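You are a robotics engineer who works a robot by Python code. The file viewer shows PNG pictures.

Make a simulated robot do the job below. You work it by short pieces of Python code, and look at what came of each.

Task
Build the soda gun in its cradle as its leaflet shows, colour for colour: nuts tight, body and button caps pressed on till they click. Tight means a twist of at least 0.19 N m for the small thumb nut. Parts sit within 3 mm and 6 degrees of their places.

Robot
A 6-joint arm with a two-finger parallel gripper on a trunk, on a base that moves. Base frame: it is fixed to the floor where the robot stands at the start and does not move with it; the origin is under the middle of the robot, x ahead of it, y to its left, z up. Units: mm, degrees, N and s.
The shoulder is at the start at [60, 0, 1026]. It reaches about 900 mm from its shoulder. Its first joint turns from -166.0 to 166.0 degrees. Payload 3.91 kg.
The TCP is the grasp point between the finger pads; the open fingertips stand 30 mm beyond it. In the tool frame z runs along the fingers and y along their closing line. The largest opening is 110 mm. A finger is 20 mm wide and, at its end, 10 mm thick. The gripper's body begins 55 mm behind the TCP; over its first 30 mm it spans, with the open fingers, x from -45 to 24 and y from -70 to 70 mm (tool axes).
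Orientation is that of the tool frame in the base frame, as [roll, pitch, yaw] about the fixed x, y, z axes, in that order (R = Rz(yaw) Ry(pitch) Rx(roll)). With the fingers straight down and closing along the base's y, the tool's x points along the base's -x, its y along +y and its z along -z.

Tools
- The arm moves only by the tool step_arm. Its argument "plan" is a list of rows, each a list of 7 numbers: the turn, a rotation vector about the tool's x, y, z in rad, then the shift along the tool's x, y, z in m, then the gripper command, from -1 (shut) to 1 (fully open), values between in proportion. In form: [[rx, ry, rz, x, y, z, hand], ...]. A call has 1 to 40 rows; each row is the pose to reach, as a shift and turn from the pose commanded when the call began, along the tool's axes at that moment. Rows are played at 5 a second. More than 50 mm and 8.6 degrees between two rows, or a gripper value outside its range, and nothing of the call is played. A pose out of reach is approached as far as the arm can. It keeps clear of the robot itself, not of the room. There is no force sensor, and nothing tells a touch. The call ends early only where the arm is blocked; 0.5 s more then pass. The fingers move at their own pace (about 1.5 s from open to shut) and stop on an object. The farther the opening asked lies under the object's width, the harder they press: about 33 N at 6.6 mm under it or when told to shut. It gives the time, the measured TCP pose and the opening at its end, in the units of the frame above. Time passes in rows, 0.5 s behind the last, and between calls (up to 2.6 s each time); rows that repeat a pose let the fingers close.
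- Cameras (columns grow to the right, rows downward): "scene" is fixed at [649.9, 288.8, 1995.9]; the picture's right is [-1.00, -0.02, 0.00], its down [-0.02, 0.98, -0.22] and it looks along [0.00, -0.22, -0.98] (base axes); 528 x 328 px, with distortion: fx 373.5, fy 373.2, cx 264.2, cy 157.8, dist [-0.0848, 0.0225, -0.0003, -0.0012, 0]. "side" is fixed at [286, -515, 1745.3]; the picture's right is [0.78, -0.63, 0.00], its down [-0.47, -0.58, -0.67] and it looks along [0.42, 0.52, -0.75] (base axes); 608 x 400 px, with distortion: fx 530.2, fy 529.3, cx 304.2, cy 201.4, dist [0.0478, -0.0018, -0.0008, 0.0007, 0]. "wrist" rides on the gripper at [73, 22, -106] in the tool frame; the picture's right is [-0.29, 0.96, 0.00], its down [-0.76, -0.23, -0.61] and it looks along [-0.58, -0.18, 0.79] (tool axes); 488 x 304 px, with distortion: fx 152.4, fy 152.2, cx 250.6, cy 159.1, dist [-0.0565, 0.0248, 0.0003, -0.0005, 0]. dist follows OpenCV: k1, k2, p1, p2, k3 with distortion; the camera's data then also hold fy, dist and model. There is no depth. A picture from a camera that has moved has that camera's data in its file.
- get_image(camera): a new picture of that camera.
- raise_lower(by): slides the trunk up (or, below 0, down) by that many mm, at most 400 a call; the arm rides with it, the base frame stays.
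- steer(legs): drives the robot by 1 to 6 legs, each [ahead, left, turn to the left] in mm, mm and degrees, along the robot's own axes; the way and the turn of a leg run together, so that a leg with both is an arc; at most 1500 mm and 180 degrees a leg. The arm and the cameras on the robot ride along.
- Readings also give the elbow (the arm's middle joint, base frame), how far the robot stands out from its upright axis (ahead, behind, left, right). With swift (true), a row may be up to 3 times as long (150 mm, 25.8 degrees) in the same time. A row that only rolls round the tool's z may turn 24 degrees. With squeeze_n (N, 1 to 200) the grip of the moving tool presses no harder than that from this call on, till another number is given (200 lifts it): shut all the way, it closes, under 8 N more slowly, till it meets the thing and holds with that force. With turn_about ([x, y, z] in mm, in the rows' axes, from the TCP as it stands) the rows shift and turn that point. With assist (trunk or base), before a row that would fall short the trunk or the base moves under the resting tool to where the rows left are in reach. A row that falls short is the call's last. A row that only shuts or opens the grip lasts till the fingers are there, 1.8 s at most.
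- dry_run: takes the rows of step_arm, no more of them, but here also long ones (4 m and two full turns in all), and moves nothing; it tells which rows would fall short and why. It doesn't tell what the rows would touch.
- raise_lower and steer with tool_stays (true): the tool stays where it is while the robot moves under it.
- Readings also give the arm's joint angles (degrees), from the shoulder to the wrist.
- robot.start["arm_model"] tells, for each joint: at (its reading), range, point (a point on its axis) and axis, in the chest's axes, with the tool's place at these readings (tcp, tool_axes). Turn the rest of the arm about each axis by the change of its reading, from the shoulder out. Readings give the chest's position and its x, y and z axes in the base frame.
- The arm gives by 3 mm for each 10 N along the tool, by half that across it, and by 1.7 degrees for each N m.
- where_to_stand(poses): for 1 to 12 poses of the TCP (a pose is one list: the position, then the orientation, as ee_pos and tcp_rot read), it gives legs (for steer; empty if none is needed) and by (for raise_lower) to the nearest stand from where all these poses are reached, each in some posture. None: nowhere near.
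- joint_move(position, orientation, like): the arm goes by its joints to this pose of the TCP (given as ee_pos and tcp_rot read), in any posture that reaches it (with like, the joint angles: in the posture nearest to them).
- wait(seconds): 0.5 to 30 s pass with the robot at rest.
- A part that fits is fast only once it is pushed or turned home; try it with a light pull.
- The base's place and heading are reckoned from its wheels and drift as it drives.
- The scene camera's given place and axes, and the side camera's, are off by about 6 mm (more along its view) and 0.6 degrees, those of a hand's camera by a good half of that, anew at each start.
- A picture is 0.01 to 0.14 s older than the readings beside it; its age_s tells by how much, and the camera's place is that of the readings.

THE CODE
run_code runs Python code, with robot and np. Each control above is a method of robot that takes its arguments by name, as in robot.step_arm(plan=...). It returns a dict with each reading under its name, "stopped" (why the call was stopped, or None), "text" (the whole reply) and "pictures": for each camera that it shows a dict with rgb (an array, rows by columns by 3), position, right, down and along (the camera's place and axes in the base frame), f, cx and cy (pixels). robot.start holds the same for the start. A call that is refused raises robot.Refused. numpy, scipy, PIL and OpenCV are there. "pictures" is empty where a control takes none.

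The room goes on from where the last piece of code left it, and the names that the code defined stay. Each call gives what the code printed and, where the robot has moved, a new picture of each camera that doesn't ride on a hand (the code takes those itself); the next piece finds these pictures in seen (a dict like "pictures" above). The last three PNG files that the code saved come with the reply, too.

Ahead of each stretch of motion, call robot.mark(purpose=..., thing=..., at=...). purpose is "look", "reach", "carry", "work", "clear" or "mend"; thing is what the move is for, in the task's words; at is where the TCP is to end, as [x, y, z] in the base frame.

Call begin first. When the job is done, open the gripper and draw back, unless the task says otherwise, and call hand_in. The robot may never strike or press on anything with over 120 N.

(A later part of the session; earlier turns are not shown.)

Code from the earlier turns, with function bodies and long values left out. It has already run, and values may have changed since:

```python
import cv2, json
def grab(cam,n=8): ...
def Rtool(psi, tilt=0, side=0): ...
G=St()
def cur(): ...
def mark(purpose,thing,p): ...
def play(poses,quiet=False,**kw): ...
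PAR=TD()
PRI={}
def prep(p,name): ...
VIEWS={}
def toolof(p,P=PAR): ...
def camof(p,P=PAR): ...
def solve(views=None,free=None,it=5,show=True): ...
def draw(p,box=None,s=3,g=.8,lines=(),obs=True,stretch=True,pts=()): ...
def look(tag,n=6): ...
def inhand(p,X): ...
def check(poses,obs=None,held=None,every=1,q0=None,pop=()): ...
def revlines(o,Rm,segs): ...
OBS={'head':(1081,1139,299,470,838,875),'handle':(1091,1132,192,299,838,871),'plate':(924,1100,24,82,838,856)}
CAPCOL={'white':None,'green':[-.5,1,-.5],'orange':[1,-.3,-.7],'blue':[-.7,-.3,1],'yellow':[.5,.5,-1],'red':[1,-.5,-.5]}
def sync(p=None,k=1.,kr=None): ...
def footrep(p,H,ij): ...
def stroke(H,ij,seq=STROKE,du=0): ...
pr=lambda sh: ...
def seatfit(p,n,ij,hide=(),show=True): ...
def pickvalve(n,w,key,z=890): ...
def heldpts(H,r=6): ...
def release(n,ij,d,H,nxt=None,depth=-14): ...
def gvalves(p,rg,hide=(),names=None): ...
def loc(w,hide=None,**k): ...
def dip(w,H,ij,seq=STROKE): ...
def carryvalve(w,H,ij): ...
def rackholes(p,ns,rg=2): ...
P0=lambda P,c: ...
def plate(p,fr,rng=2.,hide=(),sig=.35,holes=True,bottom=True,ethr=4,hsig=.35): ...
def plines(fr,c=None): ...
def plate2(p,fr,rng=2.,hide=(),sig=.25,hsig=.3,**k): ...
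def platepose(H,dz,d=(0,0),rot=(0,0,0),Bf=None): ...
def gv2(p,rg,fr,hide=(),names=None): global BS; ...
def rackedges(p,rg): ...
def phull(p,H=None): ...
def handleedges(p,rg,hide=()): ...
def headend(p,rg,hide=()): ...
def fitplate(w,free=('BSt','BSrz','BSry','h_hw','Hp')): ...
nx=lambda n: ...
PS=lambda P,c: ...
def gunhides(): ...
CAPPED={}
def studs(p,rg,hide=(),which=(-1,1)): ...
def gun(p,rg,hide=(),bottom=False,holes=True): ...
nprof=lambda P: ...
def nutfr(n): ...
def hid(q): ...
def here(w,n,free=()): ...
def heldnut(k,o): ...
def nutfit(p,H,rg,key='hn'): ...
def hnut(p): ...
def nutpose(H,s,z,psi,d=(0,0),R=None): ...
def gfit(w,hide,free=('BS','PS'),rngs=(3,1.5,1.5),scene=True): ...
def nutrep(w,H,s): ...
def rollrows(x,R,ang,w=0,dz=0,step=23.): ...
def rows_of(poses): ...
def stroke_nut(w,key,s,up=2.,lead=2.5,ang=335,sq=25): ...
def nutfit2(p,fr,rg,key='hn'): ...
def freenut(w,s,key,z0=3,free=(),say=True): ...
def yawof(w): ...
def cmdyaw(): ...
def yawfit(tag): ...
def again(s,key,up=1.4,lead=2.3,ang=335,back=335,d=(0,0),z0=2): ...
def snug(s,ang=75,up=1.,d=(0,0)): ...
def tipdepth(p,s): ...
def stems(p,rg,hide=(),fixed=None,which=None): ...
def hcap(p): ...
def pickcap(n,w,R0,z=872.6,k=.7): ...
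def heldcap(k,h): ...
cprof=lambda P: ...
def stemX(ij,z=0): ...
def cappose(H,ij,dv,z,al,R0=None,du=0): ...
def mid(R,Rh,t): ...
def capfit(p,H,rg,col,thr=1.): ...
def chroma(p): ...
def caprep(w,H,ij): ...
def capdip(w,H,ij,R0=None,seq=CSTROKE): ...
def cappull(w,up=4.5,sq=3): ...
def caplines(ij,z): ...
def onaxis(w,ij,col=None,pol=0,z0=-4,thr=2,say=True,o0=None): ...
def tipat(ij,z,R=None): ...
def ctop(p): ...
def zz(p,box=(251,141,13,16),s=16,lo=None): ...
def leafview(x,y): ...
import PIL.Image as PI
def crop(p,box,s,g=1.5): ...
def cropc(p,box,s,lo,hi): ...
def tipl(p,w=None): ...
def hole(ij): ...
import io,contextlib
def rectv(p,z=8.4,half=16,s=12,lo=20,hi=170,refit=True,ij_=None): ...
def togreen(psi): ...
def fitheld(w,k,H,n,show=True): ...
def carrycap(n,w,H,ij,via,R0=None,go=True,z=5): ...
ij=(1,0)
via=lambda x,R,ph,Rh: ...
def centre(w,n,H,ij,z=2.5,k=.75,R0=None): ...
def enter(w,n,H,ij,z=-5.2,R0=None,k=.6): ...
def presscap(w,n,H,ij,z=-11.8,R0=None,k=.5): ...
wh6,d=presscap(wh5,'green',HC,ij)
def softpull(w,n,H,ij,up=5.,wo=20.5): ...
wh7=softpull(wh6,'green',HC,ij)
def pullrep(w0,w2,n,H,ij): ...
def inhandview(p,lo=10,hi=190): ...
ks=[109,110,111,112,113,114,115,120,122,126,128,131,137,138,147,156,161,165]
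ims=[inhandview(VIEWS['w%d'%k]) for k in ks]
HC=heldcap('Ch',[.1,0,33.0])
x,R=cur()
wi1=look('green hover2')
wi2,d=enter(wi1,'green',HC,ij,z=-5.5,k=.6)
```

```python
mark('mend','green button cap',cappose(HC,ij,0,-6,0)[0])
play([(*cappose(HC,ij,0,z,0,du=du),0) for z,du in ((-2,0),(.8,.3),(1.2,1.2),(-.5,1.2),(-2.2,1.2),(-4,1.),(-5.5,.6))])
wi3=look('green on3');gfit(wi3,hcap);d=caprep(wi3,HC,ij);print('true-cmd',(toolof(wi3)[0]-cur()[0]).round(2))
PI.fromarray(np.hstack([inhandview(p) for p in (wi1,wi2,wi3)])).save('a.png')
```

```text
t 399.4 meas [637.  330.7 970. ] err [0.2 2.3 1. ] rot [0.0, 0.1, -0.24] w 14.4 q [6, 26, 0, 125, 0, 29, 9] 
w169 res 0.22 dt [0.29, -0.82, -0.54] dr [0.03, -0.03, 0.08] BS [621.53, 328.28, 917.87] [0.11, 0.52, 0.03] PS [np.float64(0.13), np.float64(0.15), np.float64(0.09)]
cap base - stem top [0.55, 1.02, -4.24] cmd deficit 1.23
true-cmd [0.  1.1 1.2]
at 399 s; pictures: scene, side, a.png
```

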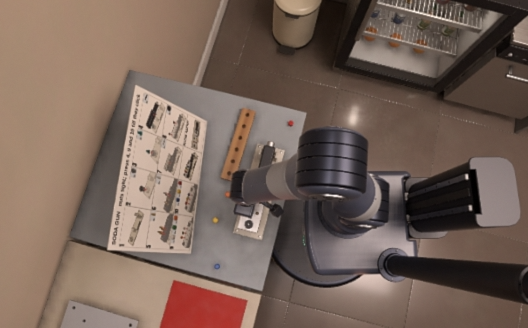

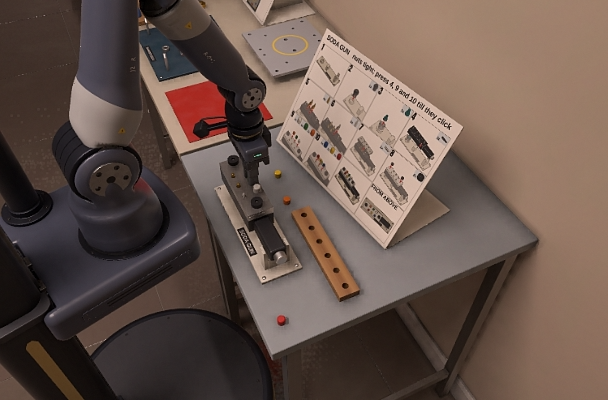

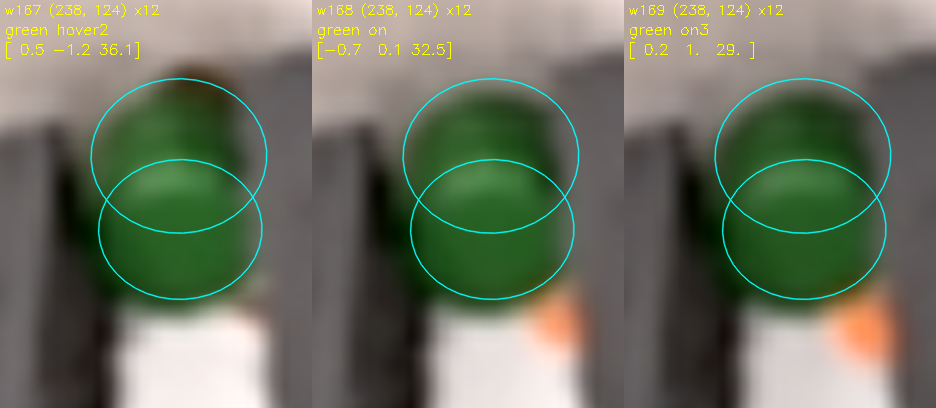

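```python
sync(wi3,k=[0,.6,0],kr=.3)
mark('work','green button cap',cappose(HC,ij,0,-6,0)[0])
play([(*cappose(HC,ij,0,z,0,du=.2),0) for z in (-7,-8.8,-10.4,-12,-12,-12)])
wi4=look('green pressed3');gfit(wi4,hcap);d=caprep(wi4,HC,ij);print('true-cmd',(toolof(wi4)[0]-cur()[0]).round(2))
PI.fromarray(np.hstack([inhandview(p) for p in (wi2,wi3,wi4)])).save('a.png')
```

```text
true-cmd [0.02, 1.09, 1.24] rot [0.04, 0.04, -0.17]
t 400.7 meas [637.1 329.6 968.8] err [0.8 1.1 6.3] rot [0.1, -0.1, -0.24] w 14.4 q [6, 27, 0, 125, 0, 28, 9] 
w170 res 0.18 dt [-0.41, -0.68, -0.32] dr [0.02, -0.01, 0.05] BS [621.46, 328.26, 917.87] [0.09, 0.44, -0.05] PS [np.float64(0.11), np.float64(0.14), np.float64(0.06)]
cap base - stem top [0.59, 0.49, -6.16] cmd deficit 5.85
true-cmd [0.3 0.4 5.8]
at 401 s; pictures: scene, side, a.png
```

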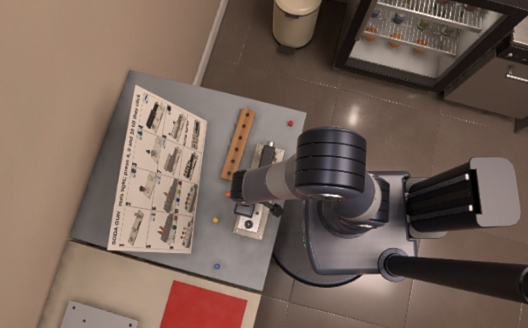

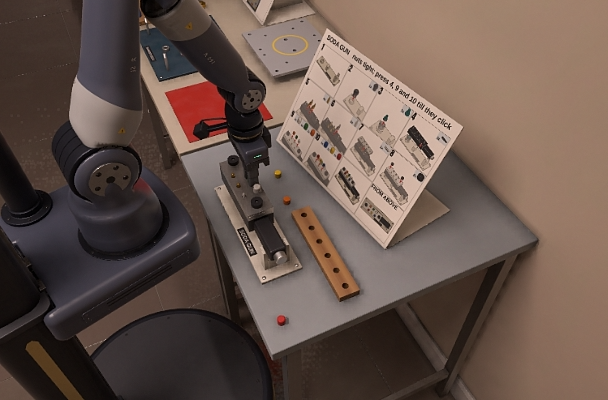

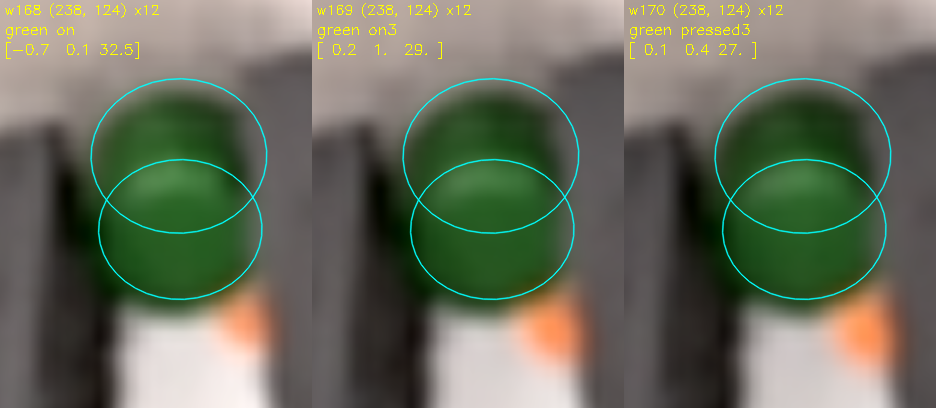

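```python
X=stemX((1,0));OBS['greenc']=(X[0]-9,X[0]+9,X[1]-9,X[1]+9,934,951)
for n in('orange','yellow'):
  for psi in (0,30,120,135,150,180,210,225,240,330):
    print(n,psi,end=' ');check([(np.r_[nx(n),872.6],Rtool(psi),24)],pop=('Tfing',),q0=[10,45,0,100,0,35,float(np.clip(187-psi if psi<300 else 187-psi,-170,170))])
```

```text
orange 0 1 rows; max dq 15 qmin [10.0, 50.0, 0.0, 110.0, 0.0, 20.0, 185.0] qmax [10.0, 50.0, 0.0, 110.0, 0.0, 20.0, 185.0] end [10.0, 50.0, 0.0, 110.0, 0.0, 20.0, 185.0]
   rackfing:14@0 headblock:20@0 greencblock:22@0 whiteblock:22@0 v4block:28@0 v2block:28@0 v1block:33@0
orange 30 1 rows; max dq 15 qmin [10.0, 50.0, 0.0, 110.0, 0.0, 20.0, 155.0] qmax [10.0, 50.0, 0.0, 110.0, 0.0, 20.0, 155.0] end [10.0, 50.0, 0.0, 110.0, 0.0, 20.0, 155.0]
   headpalm:11@0 rackfing:13@0 headblock:18@0 greencblock:20@0 v1palm:21@0 whiteblock:21@0 greencpalm:26@0
orange 120 1 rows; max dq 15 qmin [10.0, 50.0, 0.0, 110.0, 0.0, 20.0, 65.0] qmax [10.0, 50.0, 0.0, 110.0, 0.0, 20.0, 65.0] end [10.0, 50.0, 0.0, 110.0, 0.0, 20.0, 65.0]
   headpalm:-3@0 whitepalm:6@0 greencpalm:9@0 v2palm:13@0 v4palm:17@0 rackfing:22@0 s2palm:31@0
orange 135 1 rows; max dq 15 qmin [10.0, 50.0, 0.0, 110.0, 0.0, 20.0, 50.0] qmax [10.0, 50.0, 0.0, 110.0, 0.0, 20.0, 50.0] end [10.0, 50.0, 0.0, 110.0, 0.0, 20.0, 50.0]
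   headpalm:2@0 whitepalm:7@0 v2palm:12@0 rackfing:16@0 greencpalm:23@0 s2palm:28@0 s1cam:29@0
orange 150 1 rows; max dq 15 qmin [10.0, 50.0, 0.0, 110.0, 0.0, 20.0, 35.0] qmax [10.0, 50.0, 0.0, 110.0, 0.0, 20.0, 35.0] end [10.0, 50.0, 0.0, 110.0, 0.0, 20.0, 35.0]
   headpalm:11@0 rackfing:13@0 whitepalm:18@0 s1cam:25@0 v2palm:25@0 s2palm:28@0 v1cam:32@0
orange 180 1 rows; max dq 15 qmin [10.0, 50.0, 0.0, 110.0, 0.0, 20.0, 5.0] qmax [10.0, 50.0, 0.0, 110.0, 0.0, 20.0, 5.0] end [10.0, 50.0, 0.0, 110.0, 0.0, 20.0, 5.0]
   rackfing:14@0 greenccam:22@0 v4cam:31@0 v1cam:31@0 v3cam:32@0 v6cam:32@0 whitecam:32@0
orange 210 1 rows; max dq 15 qmin [10.0, 50.0, 0.0, 110.0, 0.0, 20.0, -25.0] qmax [10.0, 50.0, 0.0, 110.0, 0.0, 20.0, -25.0] end [10.0, 50.0, 0.0, 110.0, 0.0, 20.0, -25.0]
   headpalm:11@0 rackfing:13@0 v1palm:21@0 whitecam:22@0 greenccam:22@0 s2cam:25@0 greencpalm:26@0
orange 225 1 rows; max dq 15 qmin [10.0, 50.0, 0.0, 110.0, 0.0, 20.0, -40.0] qmax [10.0, 50.0, 0.0, 110.0, 0.0, 20.0, -40.0] end [10.0, 50.0, 0.0, 110.0, 0.0, 20.0, -40.0]
   headpalm:2@0 greencpalm:12@0 v1palm:15@0 rackfing:16@0 v4palm:20@0 whitecam:22@0 s2cam:24@0
orange 240 1 rows; max dq 15 qmin [10.0, 50.0, 0.0, 110.0, 0.0, 20.0, -55.0] qmax [10.0, 50.0, 0.0, 110.0, 0.0, 20.0, -55.0] end [10.0, 50.0, 0.0, 110.0, 0.0, 20.0, -55.0]
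   headpalm:-3@0 greencpalm:1@0 v4palm:7@0 v1palm:20@0 rackfing:20@0 whitecam:22@0 whitepalm:23@0
orange 330 1 rows; max dq 15 qmin [10.0, 50.0, 0.0, 110.0, 0.0, 20.0, -145.0] qmax [10.0, 50.0, 0.0, 110.0, 0.0, 20.0, -145.0] end [10.0, 50.0, 0.0, 110.0, 0.0, 20.0, -145.0]
   headpalm:11@0 rackfing:13@0 whitepalm:18@0 headblock:18@0 greencblock:19@0 v4block:25@0 v2palm:25@0
yellow 0 1 rows; max dq 28 qmin [-3.0, 52.0, 0.0, 104.0, 0.0, 24.0, 198.0] qmax [-3.0, 52.0, 0.0, 104.0, 0.0, 24.0, 198.0] end [-3.0, 52.0, 0.0, 104.0, 0.0, 24.0, 198.0]
   headblock:34@0 Lcam:39@0 Lfing:46@0 s1block:48@0 v1block:50@0 headpalm:54@0 greencpalm:59@0
yellow 30 1 rows; max dq 13 qmin [-3.0, 52.0, 0.0, 104.0, 0.0, 24.0, 168.0] qmax [-3.0, 52.0, 0.0, 104.0, 0.0, 24.0, 168.0] end [-3.0, 52.0, 0.0, 104.0, 0.0, 24.0, 168.0]
   Lcam:29@0 headblock:32@0 headpalm:40@0 Lfing:45@0 s1block:45@0 v1block:53@0 headfing:56@0
yellow 120 1 rows; max dq 13 qmin [-3.0, 52.0, 0.0, 104.0, 0.0, 24.0, 78.0] qmax [-3.0, 52.0, 0.0, 104.0, 0.0, 24.0, 78.0] end [-3.0, 52.0, 0.0, 104.0, 0.0, 24.0, 78.0]
   headpalm:12@0 s1palm:28@0 v1palm:36@0 Lfing:37@0 Lpalm:38@0 greencpalm:44@0 headfing:47@0
yellow 135 1 rows; max dq 13 qmin [-3.0, 52.0, 0.0, 104.0, 0.0, 24.0, 63.0] qmax [-3.0, 52.0, 0.0, 104.0, 0.0, 24.0, 63.0] end [-3.0, 52.0, 0.0, 104.0, 0.0, 24.0, 63.0]
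   headpalm:17@0 v1palm:32@0 s1palm:33@0 Lfing:38@0 Lpalm:39@0 greencpalm:46@0 headfing:49@0
yellow 150 1 rows; max dq 13 qmin [-3.0, 52.0, 0.0, 104.0, 0.0, 24.0, 48.0] qmax [-3.0, 52.0, 0.0, 104.0, 0.0, 24.0, 48.0] end [-3.0, 52.0, 0.0, 104.0, 0.0, 24.0, 48.0]
   headpalm:26@0 v1palm:36@0 Lfing:40@0 greencpalm:41@0 Lpalm:44@0 s1palm:45@0 v4palm:49@0
yellow 180 1 rows; max dq 13 qmin [-3.0, 52.0, 0.0, 104.0, 0.0, 24.0, 18.0] qmax [-3.0, 52.0, 0.0, 104.0, 0.0, 24.0, 18.0] end [-3.0, 52.0, 0.0, 104.0, 0.0, 24.0, 18.0]
   s1cam:25@0 headcam:39@0 Lfing:46@0 headpalm:54@0 greencpalm:59@0 v1cam:60@0 Lblock:63@0
yellow 210 1 rows; max dq 13 qmin [-3.0, 52.0, 0.0, 104.0, 0.0, 24.0, -12.0] qmax [-3.0, 52.0, 0.0, 104.0, 0.0, 24.0, -12.0] end [-3.0, 52.0, 0.0, 104.0, 0.0, 24.0, -12.0]
   s1cam:24@0 v1cam:31@0 greenccam:37@0 headcam:39@0 headpalm:40@0 v3cam:43@0 Lfing:45@0
yellow 225 1 rows; max dq 13 qmin [-3.0, 52.0, 0.0, 104.0, 0.0, 24.0, -27.0] qmax [-3.0, 52.0, 0.0, 104.0, 0.0, 24.0, -27.0] end [-3.0, 52.0, 0.0, 104.0, 0.0, 24.0, -27.0]
   greenccam:25@0 s1cam:26@0 headpalm:26@0 v1cam:31@0 v4cam:37@0 headcam:39@0 v3cam:39@0
yellow 240 1 rows; max dq 13 qmin [-3.0, 52.0, 0.0, 104.0, 0.0, 24.0, -42.0] qmax [-3.0, 52.0, 0.0, 104.0, 0.0, 24.0, -42.0] end [-3.0, 52.0, 0.0, 104.0, 0.0, 24.0, -42.0]
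   headpalm:12@0 greenccam:23@0 s1palm:29@0 v1cam:33@0 v4cam:34@0 s1cam:38@0 Lfing:38@0
yellow 330 1 rows; max dq 13 qmin [-3.0, 52.0, 0.0, 104.0, 0.0, 24.0, -132.0] qmax [-3.0, 52.0, 0.0, 104.0, 0.0, 24.0, -132.0] end [-3.0, 52.0, 0.0, 104.0, 0.0, 24.0, -132.0]
   headpalm:26@0 headblock:32@0 v1palm:36@0 Lfing:40@0 greencpalm:41@0 Lpalm:44@0 s1palm:45@0
at 401 s; pictures: none, as the robot has not moved
```

```python
x,R=cur();dz=toolof(wi4)[0][2]-x[2]
CAPPED[(1,0)]='green'
mark('clear','green button cap',x+[0,0,dz+18])
iw=(1,-1);xw,_=tipat(iw,13)
rows=[(x+[0,0,dz*.45],R,0),(x+[0,0,dz-1.2],R,0),(x+[0,0,dz-1.2],R,21),(x+[0,0,dz],R,21),(x+[0,0,dz+8],R,21),(x+[0,-2,dz+18],R,21),(xw+[0,16,4],R,21),(xw+[0,3,2],R,21),(xw,R,21)]
play(rows)
wj1=look('over white');gfit(wj1,hcap);print('true-cmd',(toolof(wj1)[0]-cur()[0]).round(2))
Dj=prep(grab('side',32),'D86')
PI.fromarray(np.hstack([rectv(wj1,s=16,ij_=(1,0),lo=10,hi=200),rectv(wj1,s=16,ij_=(1,-1),lo=10,hi=230),draw(Dj,(stemX((1,0),3),16,16),16,obs=False,lines=caplines((1,0),-4.6))])).save('a.png')
```

```text
t 403.0 meas [637.  298.2 983.4] err [ 0.   2.  -0.8] rot [0.1, -0.0, -0.34] w 20.5 q [13, 24, 0, 125, 0, 31, 2] 
w171 res 0.17 dt [-0.31, -0.01, -0.12] dr [0.02, -0.04, 0.07] BS [621.52, 328.21, 917.81] [0.15, 0.43, 0.01] PS [np.float64(0.13), np.float64(0.13), np.float64(0.08)]
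true-cmd [-1.   1.9 -0.9]
at 403 s; pictures: scene, side, a.png
```

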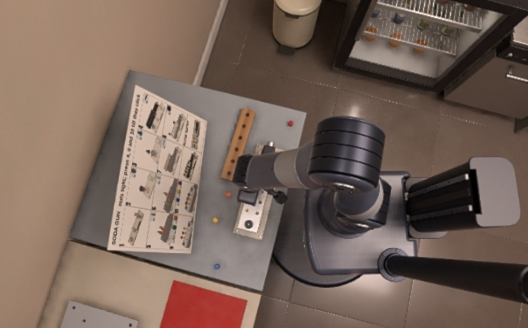

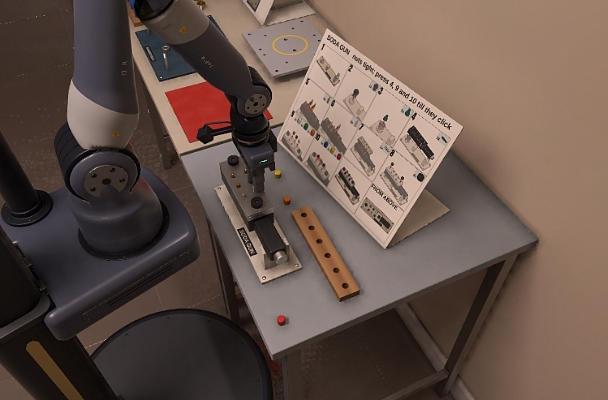

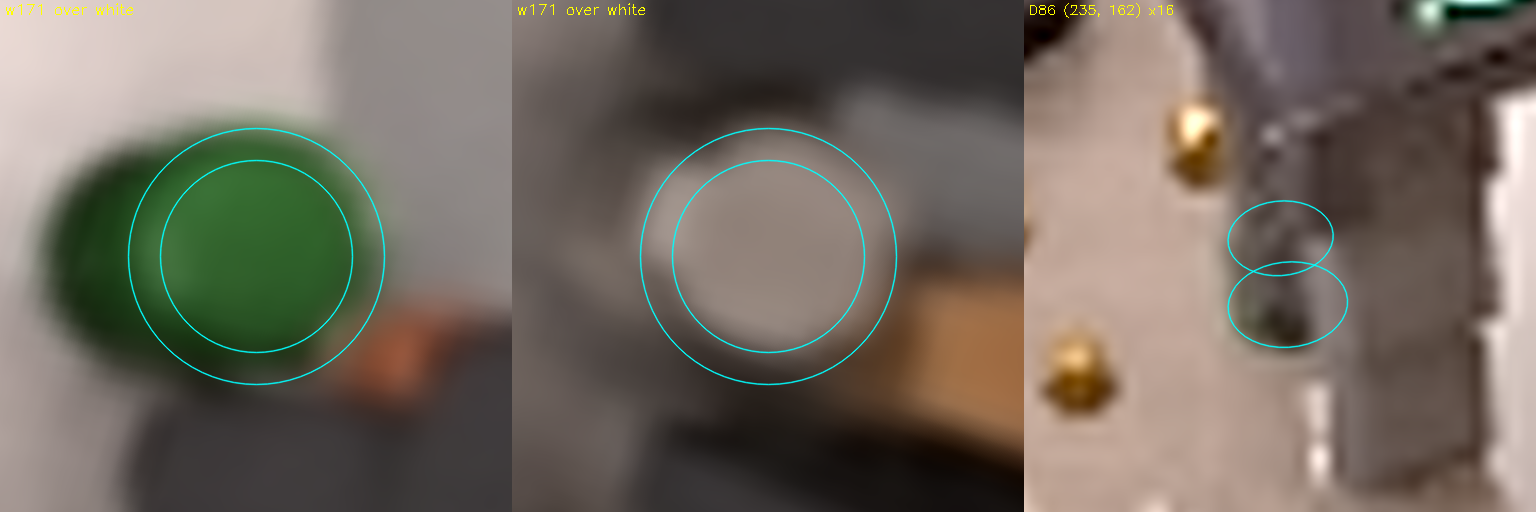

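```python
L=[('w112',iw),('w134',iw),('w147',iw),('w140',iw),('w171',iw),('w165',(1,0)),('w170',(1,0)),('w171',(1,0)),('w165',iw),('w170',iw)]
ims=[rectv(VIEWS[k],ij_=i,lo=10,hi=220 if i==iw else 130) for k,i in L]
PI.fromarray(np.vstack([np.hstack(ims[:5]),np.hstack(ims[5:])])).save('a.png')
with contextlib.redirect_stdout(io.StringIO()): gfit(wj1,hcap)
```

```text
at 403 s; pictures: a.png
```

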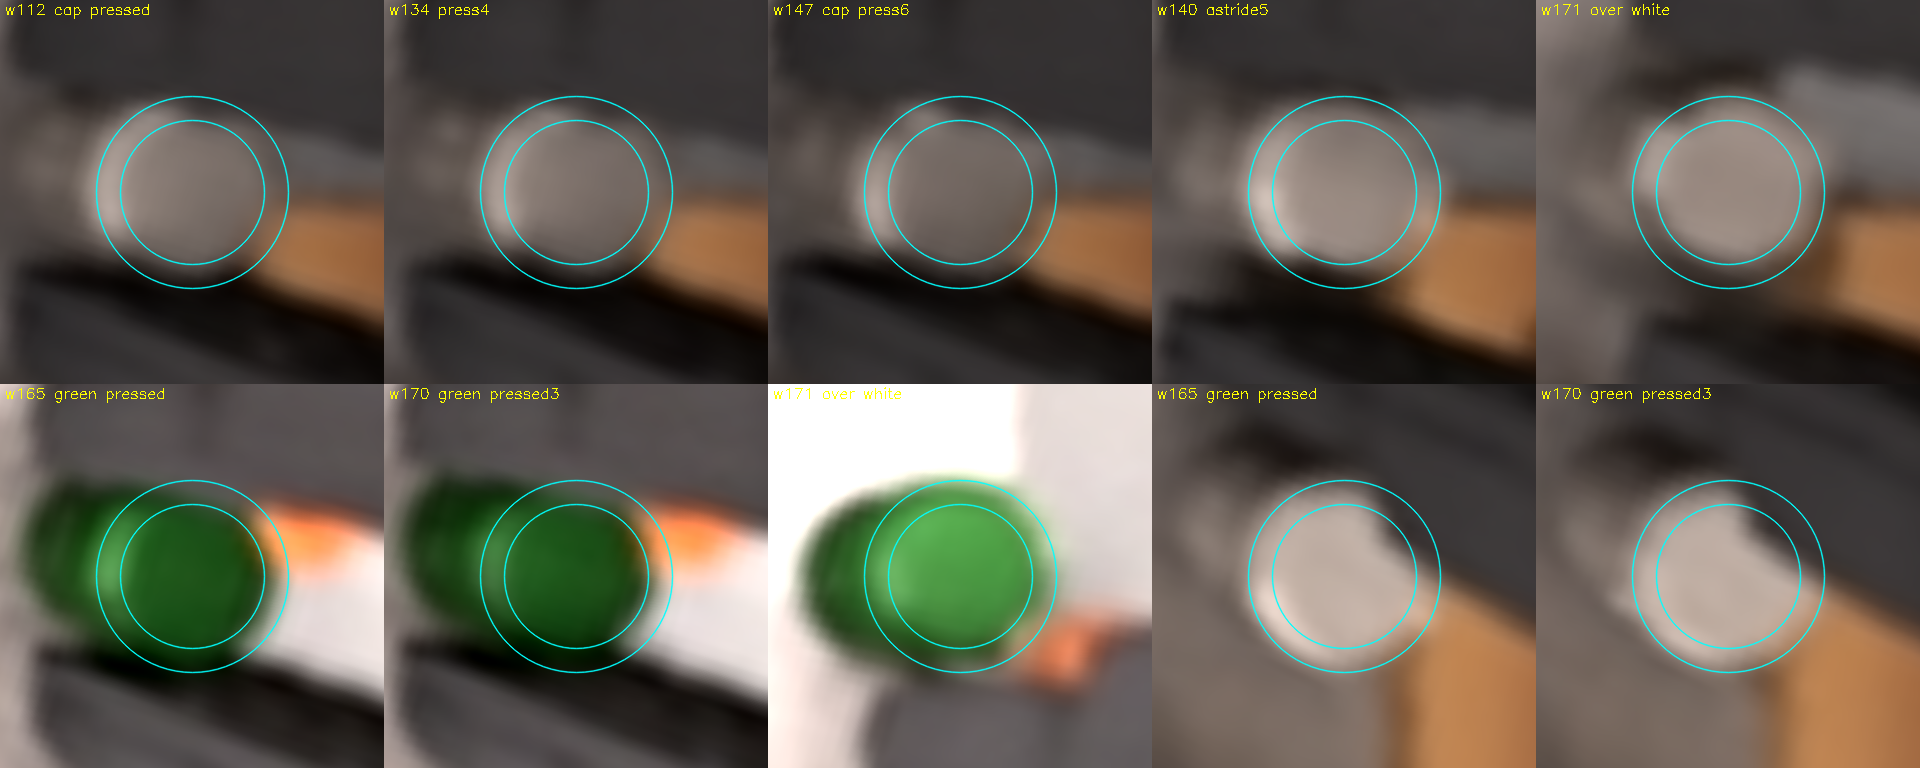

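```python
sync(wj1,k=[.7,.7,.6],kr=.4)
x,R=tipat(iw,-2.6);x=x+[.2,.2,0]
mark('work','white button cap (light pull)',x+[0,0,5])
play([(x+[0,0,z],R,21) for z in (12,6,2,0)],quiet=True)
wj2=look('white astride');gfit(wj2,hcap);print((toolof(wj2)[0]-stemX(iw)).round(2))
sync(wj2,k=[.5,.6,.3],kr=0)
play([(x,R,21),(x,R,0),(x,R,0),(x,R,0)],squeeze_n=2.5)
wj3=look('white soft');gfit(wj3,hcap);print((toolof(wj3)[0]-stemX(iw)).round(2))
PI.fromarray(np.hstack([rectv(p,ij_=iw,lo=10,hi=220,s=16) for p in (wj1,wj2,wj3)])).save('a.png')
```

```text
true-cmd [-0.99, 1.87, -0.86] rot [0.11, -0.04, -0.23]
w172 res 0.17 dt [-1.68, -1.37, 0.45] dr [0.01, -0.05, 0.01] BS [621.56, 328.22, 917.93] [0.18, 0.49, 0.08] PS [np.float64(0.14), np.float64(0.13), np.float64(0.11)]
[-0.1 -0.7 29.3]
true-cmd [-0.41, -0.8, 2.04] rot [-0.01, -0.06, -0.18]
t 405.3 meas [638.3 297.4 969.5] err [1.2 1.  1. ] rot [0.0, -0.0, -0.34] w 15.7 q [13, 26, 0, 125, 0, 28, 2] 
w173 res 0.17 dt [-1.23, -1.42, -0.36] dr [-0.0, -0.04, 0.06] BS [621.5, 328.15, 917.91] [0.18, 0.44, -0.03] PS [np.float64(0.12), np.float64(0.12), np.float64(0.07)]
[ 0.8 -0.1 28.4]
at 405 s; pictures: scene, side, a.png
```

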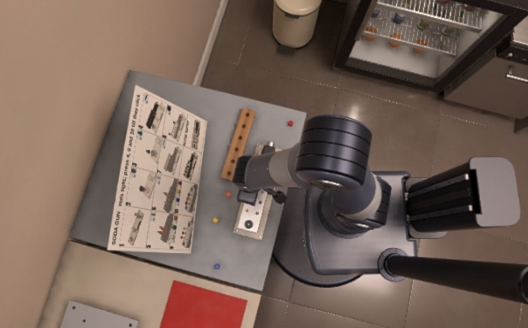

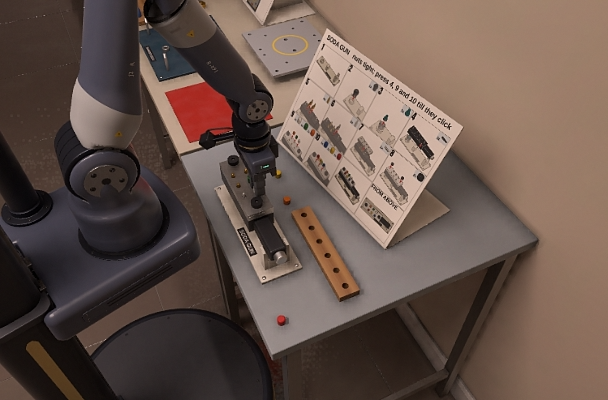

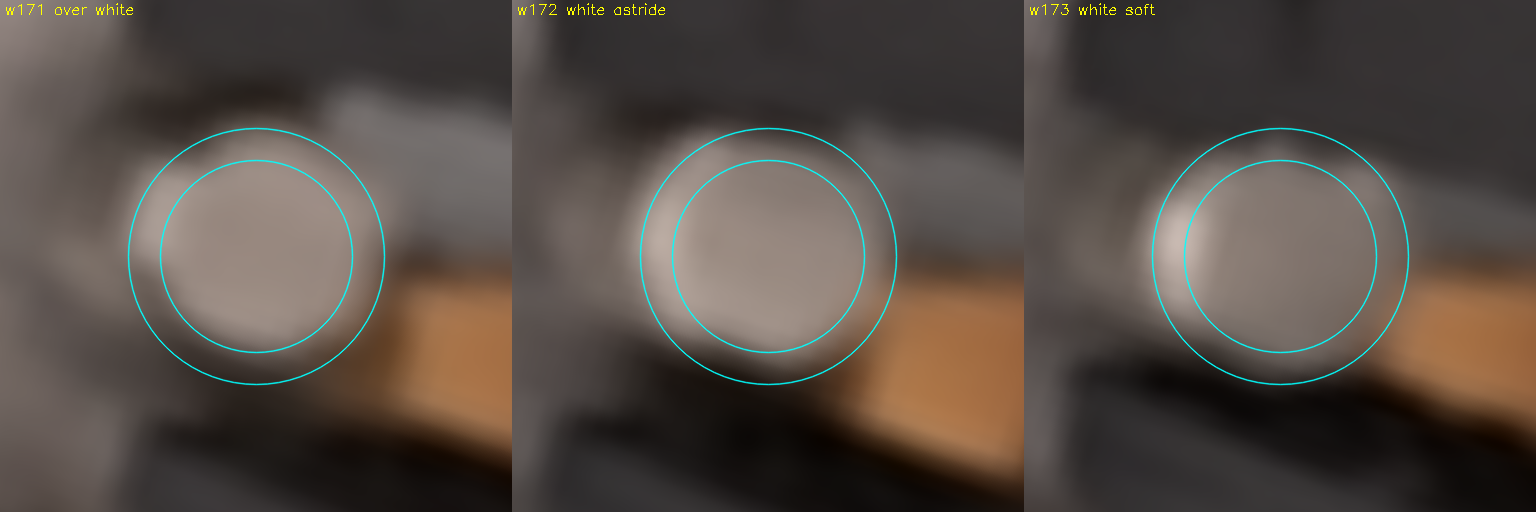

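```python
x,R=cur()
play([(x+[0,0,z],R,0) for z in (1.,2.,3.,4.,5.)])
wj4=look('white pull');gfit(wj4,hcap);print((toolof(wj4)[0]-stemX(iw)).round(2),'true-cmd',(toolof(wj4)[0]-cur()[0]).round(2))
PI.fromarray(np.vstack([np.hstack([rectv(p,ij_=iw,lo=10,hi=220,s=13) for p in (wj3,wj4)]),np.hstack([zz(wj3),zz(wj4)])])).save('a.png')
```

```text
t 406.5 meas [637.3 296.7 973. ] err [ 0.1  0.3 -0.5] rot [0.0, -0.0, -0.24] w 15.7 q [14, 26, 0, 125, 0, 29, 2] 
w174 res 0.19 dt [-0.41, -1.21, -0.26] dr [-0.02, -0.02, 0.02] BS [621.46, 327.83, 917.9] [0.17, 0.36, -0.14] PS [np.float64(0.12), np.float64(0.04), np.float64(0.03)]
[ 0.7 -0.2 31.8] true-cmd [ 0.1 -0.7 -0.5]
at 407 s; pictures: scene, side, a.png
```

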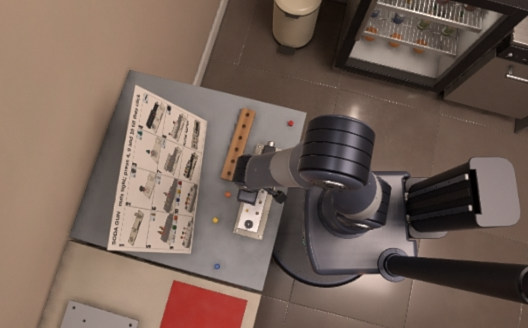

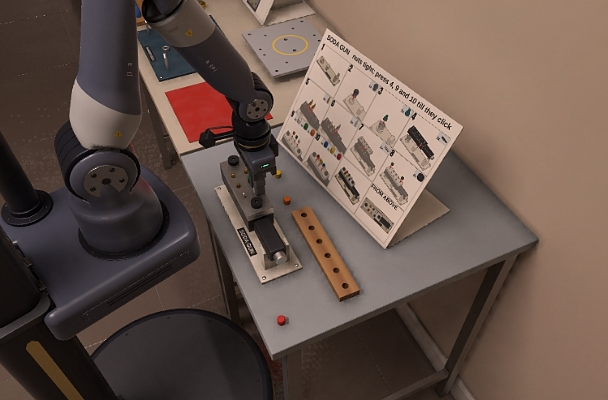

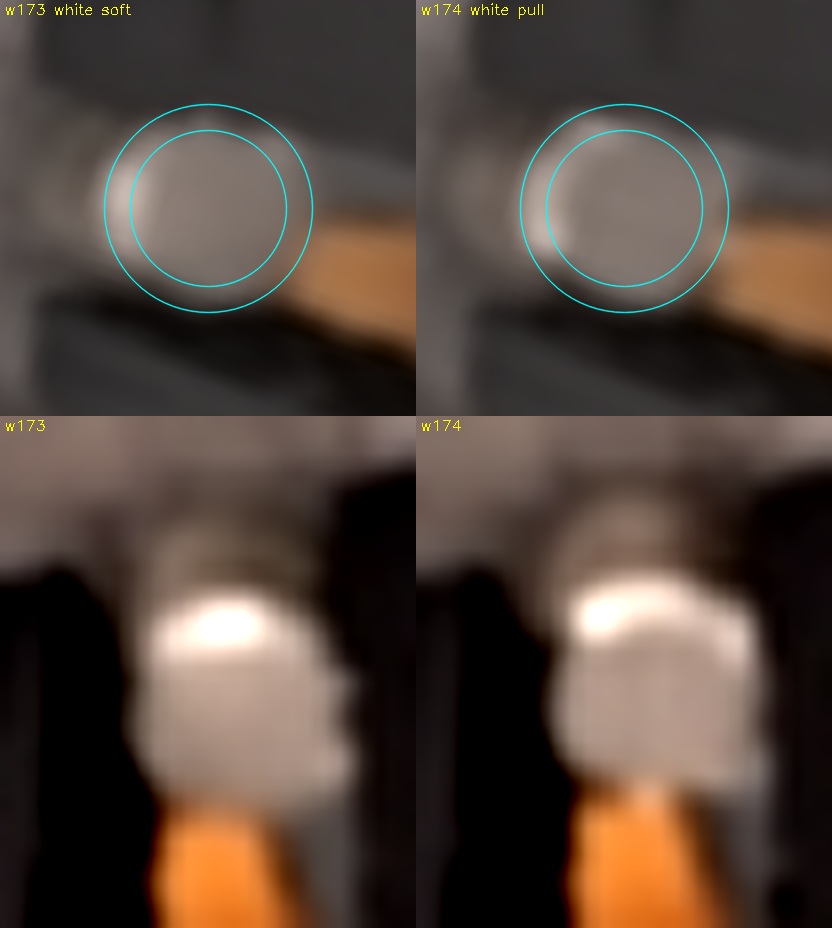

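```python
def astride(w,n,frm,to,wo=21,off=(.2,.2)):
    x,R=cur();xt,_=tipat(to,-2.2);xt=xt+[off[0],off[1],0];up=tipat(to,14)[0][2]
    mark('reach',n+' button cap (light pull)',xt)
    a=np.r_[x[:2],up];b=np.r_[xt[:2],up]
    play([(x,R,wo),((x+a)/2,R,wo),(a,R,wo),(a*.5+b*.5+[0,0,2],R,wo),(b,R,wo),(b,R,wo)],squeeze_n=200,quiet=True)
    w=look('over '+n);gfit(w,hcap);sync(w,k=[.7,.7,.5],kr=.4)
    play([(xt+[0,0,z],R,wo) for z in (11,6,2,0)],quiet=True)
    w=look(n+' astride');gfit(w,hcap);print((toolof(w)[0]-stemX(to)).round(2));return w
def softgrip(w,n,ij,sq=2.):
    sync(w,k=[.3,.5,.2],kr=0);x,R=tipat(ij,-2.2);x=x+[.2,.2,0]
    mark('work',n+' button cap (light pull)',x+[0,0,5])
    play([(x,R,G.w),(x,R,0),(x,R,0),(x,R,0)],squeeze_n=sq)
    w=look(n+' soft');gfit(w,hcap);print((toolof(w)[0]-stemX(ij)).round(2));return w
def tug(w0,n,ij,up=5.):
    x,R=cur();play([(x+[0,0,z],R,0) for z in np.linspace(0,up,6)[1:]])
    w=look(n+' pull');gfit(w,hcap);print('hand rose',(toolof(w)[0]-toolof(w0)[0]).round(2),'true-cmd',(toolof(w)[0]-cur()[0]).round(2))
    HT=heldcap('Ct',[0,0,33.]);PRI['Ctx']=(0,.02);PRI['Ctz']=(33,6);zs=[]
    for p in(w0,w):
        q=dict(p);q['obs']={}
        for rg in(3.,2,1.5): capfit(q,HT,rg,CAPCOL[n]);solve([q],lambda a:a in('Ctx','Ctz'),show=False)
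        zs.append(PAR['Ctz'])
    print('cap slid in the fingers by',round(zs[1]-zs[0],2),np.round(zs,2))
    PI.fromarray(np.vstack([np.hstack([rectv(p,ij_=ij,lo=10,hi=170,s=13) for p in (w0,w)]),np.hstack([cv2.resize(cropc(p,(235,122,267,154),13,10,170),(416,416)) for p in (w0,w)])])).save('a.png');return w
wk1=astride(wj4,'green',iw,ij)
PI.fromarray(np.hstack([rectv(wk1,ij_=ij,lo=10,hi=170,s=13),rectv(wk1,ij_=iw,lo=10,hi=220,s=13)])).save('a.png')
```

```text
w175 res 0.18 dt [-0.42, -1.0, -0.75] dr [-0.03, -0.01, 0.18] BS [621.41, 328.07, 917.91] [0.14, 0.41, -0.12] PS [np.float64(0.1), np.float64(0.1), np.float64(0.03)]
true-cmd [0.8, -2.19, 1.04] rot [-0.14, -0.09, -0.16]
w176 res 0.18 dt [-1.4, -0.41, 0.13] dr [0.05, 0.01, 0.05] BS [621.58, 327.96, 917.86] [0.13, 0.41, -0.16] PS [np.float64(0.14), np.float64(0.07), np.float64(0.02)]
[ 0.1 -0.1 28.2]
at 409 s; pictures: scene, side, a.png
```

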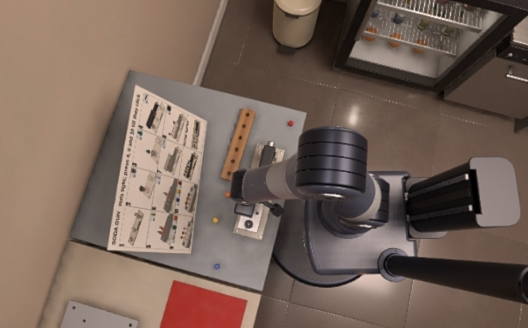

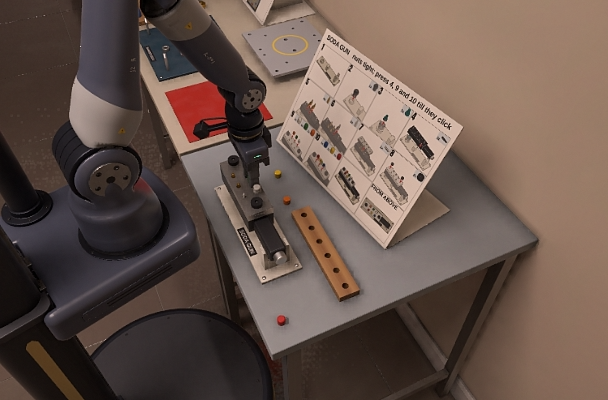

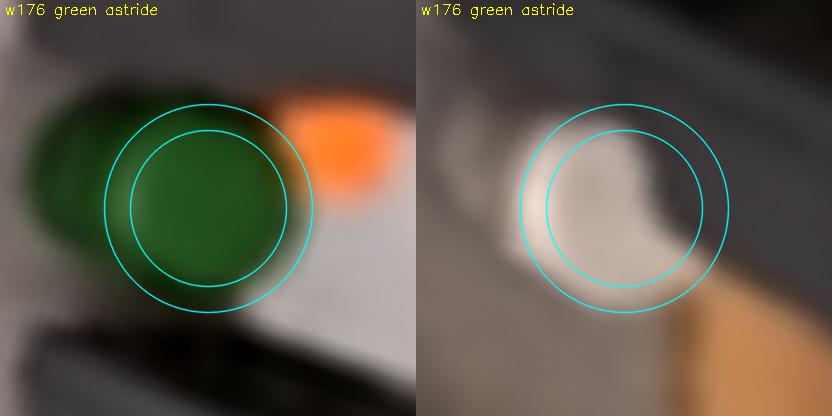

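```python
wk2=softgrip(wk1,'green',ij,2.)
wk3=tug(wk2,'green',ij)
```

```text
true-cmd [-0.14, -0.03, 0.34] rot [0.03, 0.04, -0.19]
t 410.9 meas [638.6 328.1 969.8] err [ 1.6 -0.1  0.7] rot [0.0, 0.0, 0.16] w 15.4 q [7, 27, 0, 125, 0, 28, 8] 
w177 res 0.20 dt [-1.11, -0.72, -0.63] dr [0.02, 0.04, 0.06] BS [621.43, 327.85, 917.86] [0.12, 0.46, -0.18] PS [np.float64(0.11), np.float64(0.04), np.float64(0.01)]
[ 0.6 -0.2 28.1]
t 412.1 meas [637.5 328.7 971.9] err [ 0.5  0.5 -2.2] rot [0.0, 0.0, 0.16] w 15.4 q [7, 26, 0, 125, 0, 29, 8] 
w178 res 0.19 dt [0.41, -1.3, 0.38] dr [0.0, -0.01, 0.06] BS [621.62, 328.09, 917.9] [0.1, 0.37, -0.06] PS [np.float64(0.15), np.float64(0.1), np.float64(0.06)]
hand rose [0.9 0.1 3.8] true-cmd [ 0.9 -0.4 -0.9]
cap slid in the fingers by 0.38 [32.5 32.8]
at 412 s; pictures: scene, side, a.png
```

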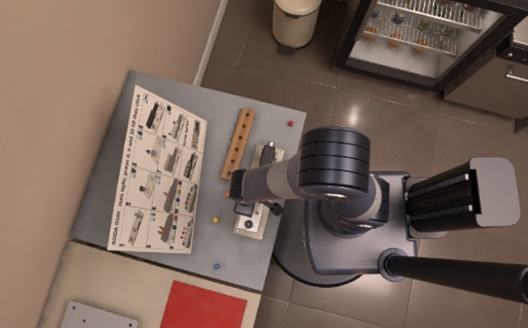

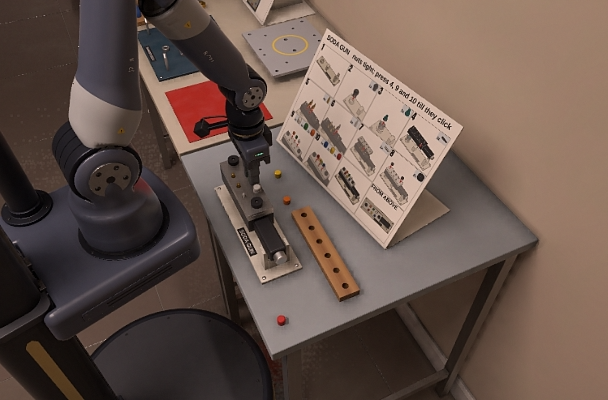

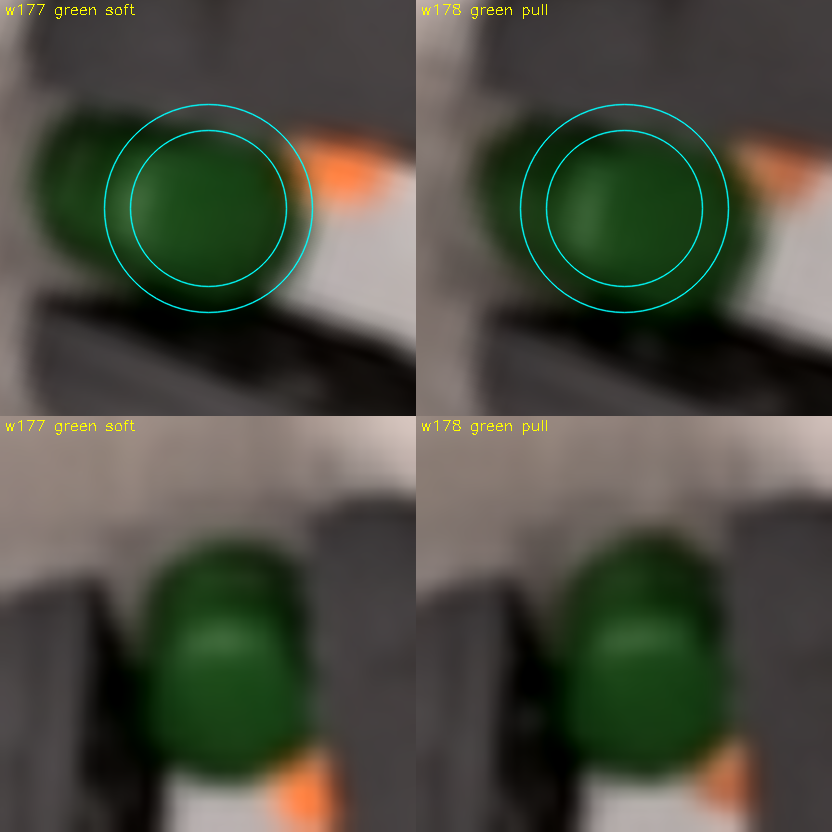

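```python
wk4=tug(wk3,'green',ij,4.5)
```

```text
t 413.6 meas [637.5 328.4 978.1] err [ 0.5  0.1 -0.5] rot [-0.1, -0.0, 0.16] w 15.4 q [7, 25, 0, 125, 0, 30, 8] 
w179 res 0.18 dt [-0.43, -0.77, -0.72] dr [0.0, -0.03, 0.07] BS [621.55, 328.22, 917.91] [0.11, 0.37, -0.03] PS [np.float64(0.14), np.float64(0.13), np.float64(0.07)]
hand rose [-1.3  0.2  4. ] true-cmd [-0.4 -0.2 -1.5]
cap slid in the fingers by 0.29 [32.9 33.1]
at 414 s; pictures: scene, side, a.png
```

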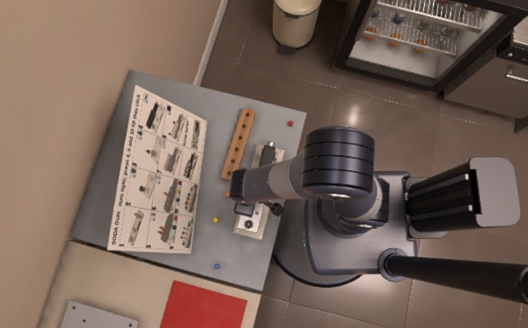

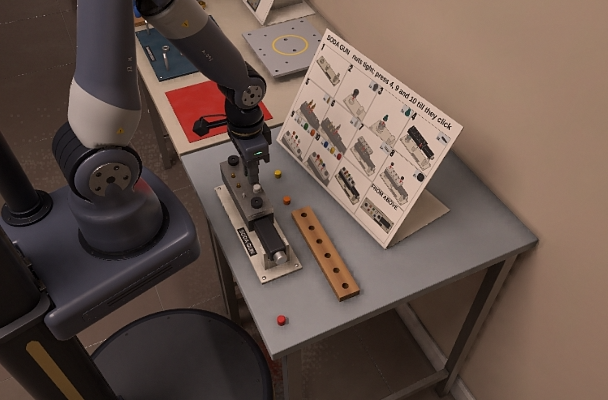

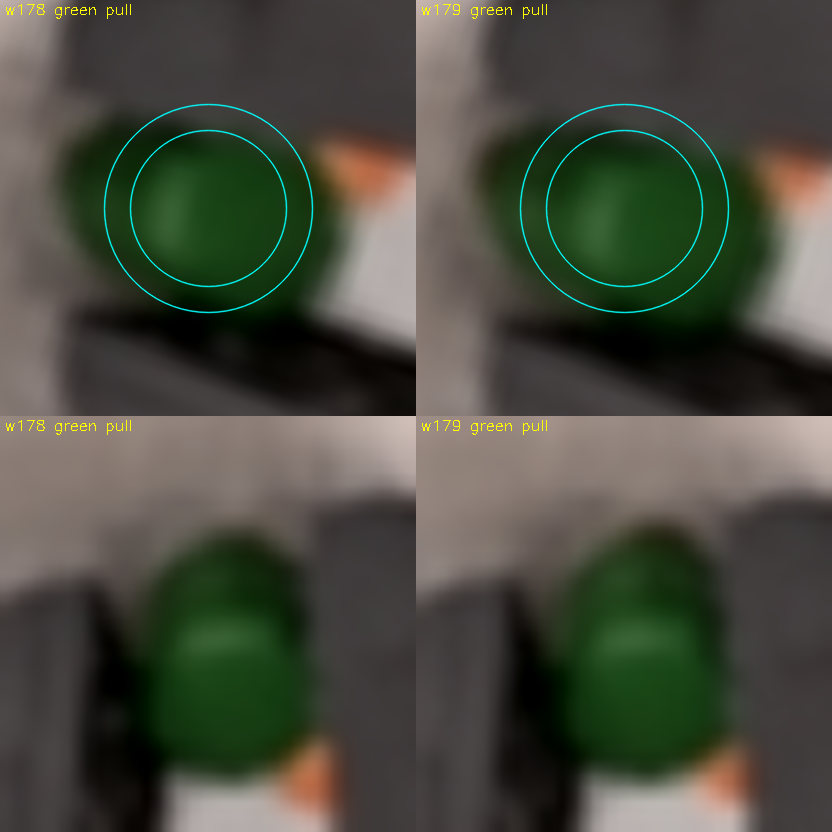

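```python
def reheld(w,n,key,x0,z0):
    H=heldcap(key,[x0,0,z0]);PRI[key+'x']=(x0,.5);PRI[key+'z']=(z0,.5);fitheld(w,key,H,n);return H
def again_hover(w,n,H,key,ij,du=0,dv=0,R0=None):
    sync(w,k=.4,kr=.3);x,R=cur()
    mark('mend',n+' button cap (lift clear, set on again)',cappose(H,ij,0,3,0,R0)[0])
    play([(x,R,0)]+[(*cappose(H,ij,dv,z,0,R0,du=du),0) for z in (9,19,27,20,11,5.5,3)],squeeze_n=200)
    w=look(n+' hover');gfit(w,hcap);fitheld(w,key,H,n);caprep(w,H,ij);print('true-cmd',(toolof(w)[0]-cur()[0]).round(2));return w
# the free cap stood about 4.9 mm down the stem, near its axis
gfit(wk2,hcap);h=inhand(wk2,stemX(ij,-4.9)+[.5,0,0]);print(h)
HC=reheld(wk4,'green','Ci',h[0],h[2]+.6)
gfit(wk4,hcap)
wl1=again_hover(wk4,'green',HC,'Ci',ij,du=.5)
PI.fromarray(np.hstack([inhandview(p) for p in (wi4,wk4,wl1)])).save('a.png')
```

```text
w177 res 0.20 dt [-1.1, -0.72, -0.64] dr [0.02, 0.04, 0.06] BS [621.45, 327.86, 917.87] [0.11, 0.44, -0.16] PS [np.float64(0.11), np.float64(0.04), np.float64(0.02)]
[ 0.1  0.3 32.9]
in hand [0.11, 0.0, 33.54] -> [-0.45, 0.0, 33.65] {'cfar': 4, 'clow': 7}
w179 res 0.18 dt [-0.43, -0.77, -0.72] dr [0.0, -0.03, 0.07] BS [621.55, 328.22, 917.91] [0.11, 0.37, -0.03] PS [np.float64(0.14), np.float64(0.13), np.float64(0.07)]
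true-cmd [-0.38, -0.23, -1.48] rot [-0.12, -0.02, 0.3]
t 415.6 meas [636.7 328.8 978.5] err [0.1 0.4 0.5] rot [-0.1, -0.0, 0.16] w 14.5 q [7, 25, 0, 125, 0, 30, 8] 
w180 res 0.20 dt [-0.89, -0.47, -0.35] dr [-0.0, -0.01, 0.1] BS [621.56, 328.16, 917.84] [0.09, 0.34, -0.09] PS [np.float64(0.14), np.float64(0.12), np.float64(0.05)]
in hand [-0.45, 0.0, 33.65] -> [-0.41, 0.0, 33.65] {'cfar': 4, 'clow': 7}
cap base - stem top [0.67, -0.48, 3.8] cmd deficit 0.73
true-cmd [ 0.2 -0.5  0.7]
at 416 s; pictures: scene, side, a.png
```

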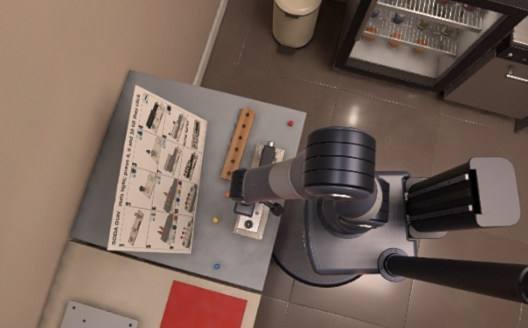

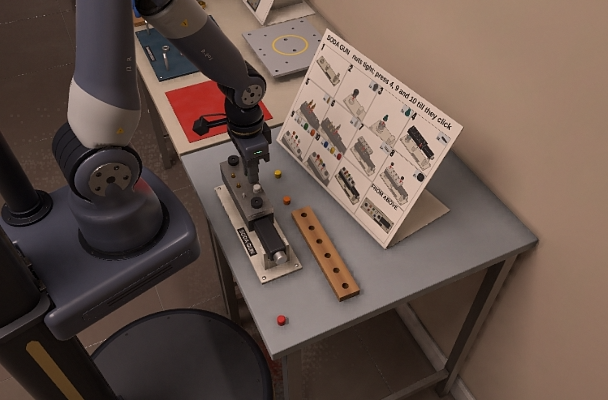

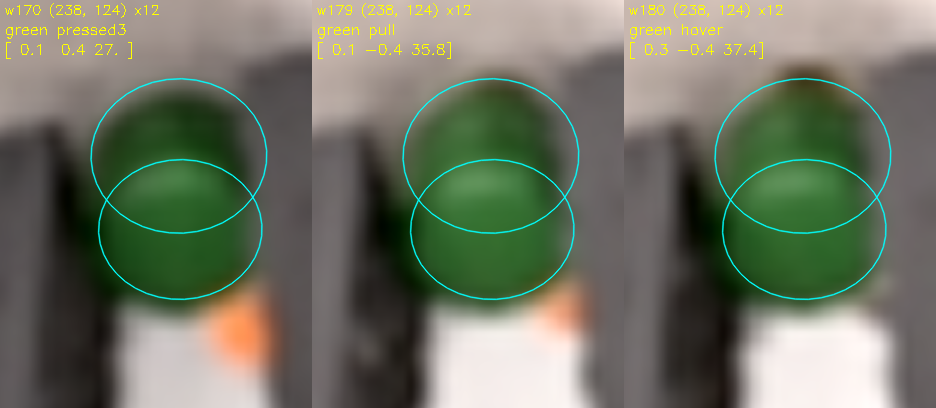

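```python
def enter(w,n,H,ij,z=-5.2,R0=None,k=.6,du=.55,dv=0.):
    sync(w,k=[k,k,.5],kr=.4)
    mark('work',n+' button cap',cappose(H,ij,0,-6,0,R0)[0])
    play([(*cappose(H,ij,dv,zz_,0,R0,du=du),0) for zz_ in np.linspace(1.,z,4)])
    w=look(n+' on');gfit(w,hcap);d=caprep(w,H,ij);print('true-cmd',(toolof(w)[0]-cur()[0]).round(2));return w,d
wl2,d=enter(wl1,'green',HC,ij,dv=.1)
```

```text
true-cmd [0.19, -0.48, 0.74] rot [-0.1, -0.0, 0.31]
t 416.8 meas [637.7 329.7 970.3] err [1.  1.2 0.6] rot [-0.2, 0.1, -0.34] w 14.5 q [6, 27, 0, 125, 0, 29, 9] 
w181 res 0.19 dt [-0.27, -0.52, -0.29] dr [0.05, 0.04, 0.06] BS [621.61, 328.04, 917.79] [0.13, 0.41, -0.13] PS [np.float64(0.15), np.float64(0.09), np.float64(0.03)]
cap base - stem top [0.72, 0.55, -4.75] cmd deficit 0.38
true-cmd [0.3 0.4 0.4]
at 417 s; pictures: scene, side
```

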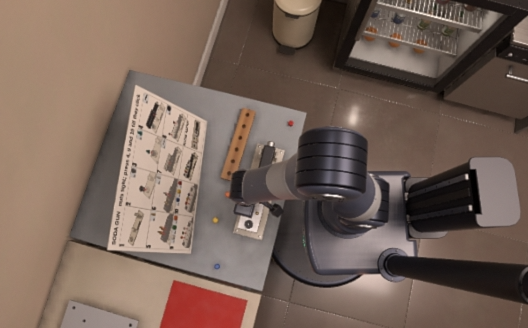

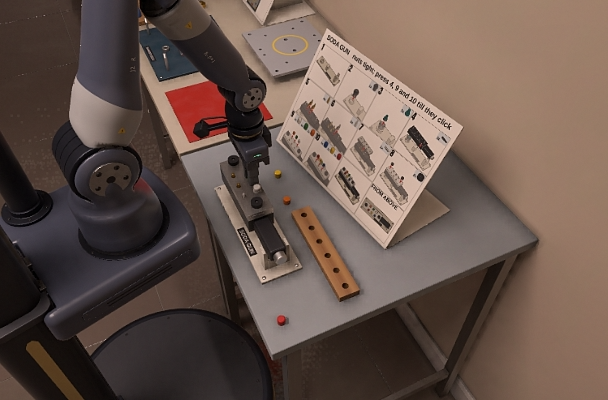

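```python
def presscap(w,n,H,ij,F=26,R0=None,du0=.2,dv0=0.,hold=3,z0=-6.3):
    sync(w,k=[.5,.5,0],kr=.3)
    mark('work',n+' button cap',cappose(H,ij,0,-6,0,R0)[0])
    Fs=list(np.linspace(0,F,6)[1:])+[F]*(hold-1)
    play([(*cappose(H,ij,dv0,z0-.3*f,0,R0,du=du0-.025*f),0) for f in Fs])
    w=look(n+' pressed');gfit(w,hcap);d=caprep(w,H,ij);print('true-cmd',(toolof(w)[0]-cur()[0]).round(2));return w,d
wl3,d=presscap(wl2,'green',HC,ij)
PI.fromarray(np.hstack([inhandview(p) for p in (wl1,wl2,wl3)])).save('a.png')
```

```text
true-cmd [0.35, 0.37, 0.38] rot [-0.13, 0.11, -0.19]
t 418.3 meas [636.5 328.7 969.6] err [0.8 0.5 8.8] rot [0.5, -0.1, -0.54] w 14.5 q [7, 27, 0, 125, 1, 28, 7] 
w182 res 0.20 dt [0.32, -0.96, -0.88] dr [0.02, 0.03, 0.11] BS [621.72, 328.06, 917.84] [0.09, 0.47, -0.14] PS [np.float64(0.18), np.float64(0.09), np.float64(0.03)]
cap base - stem top [0.54, 0.0, -5.58] cmd deficit 8.54
true-cmd [ 1.2 -0.3  8.5]
at 418 s; pictures: scene, side, a.png
```

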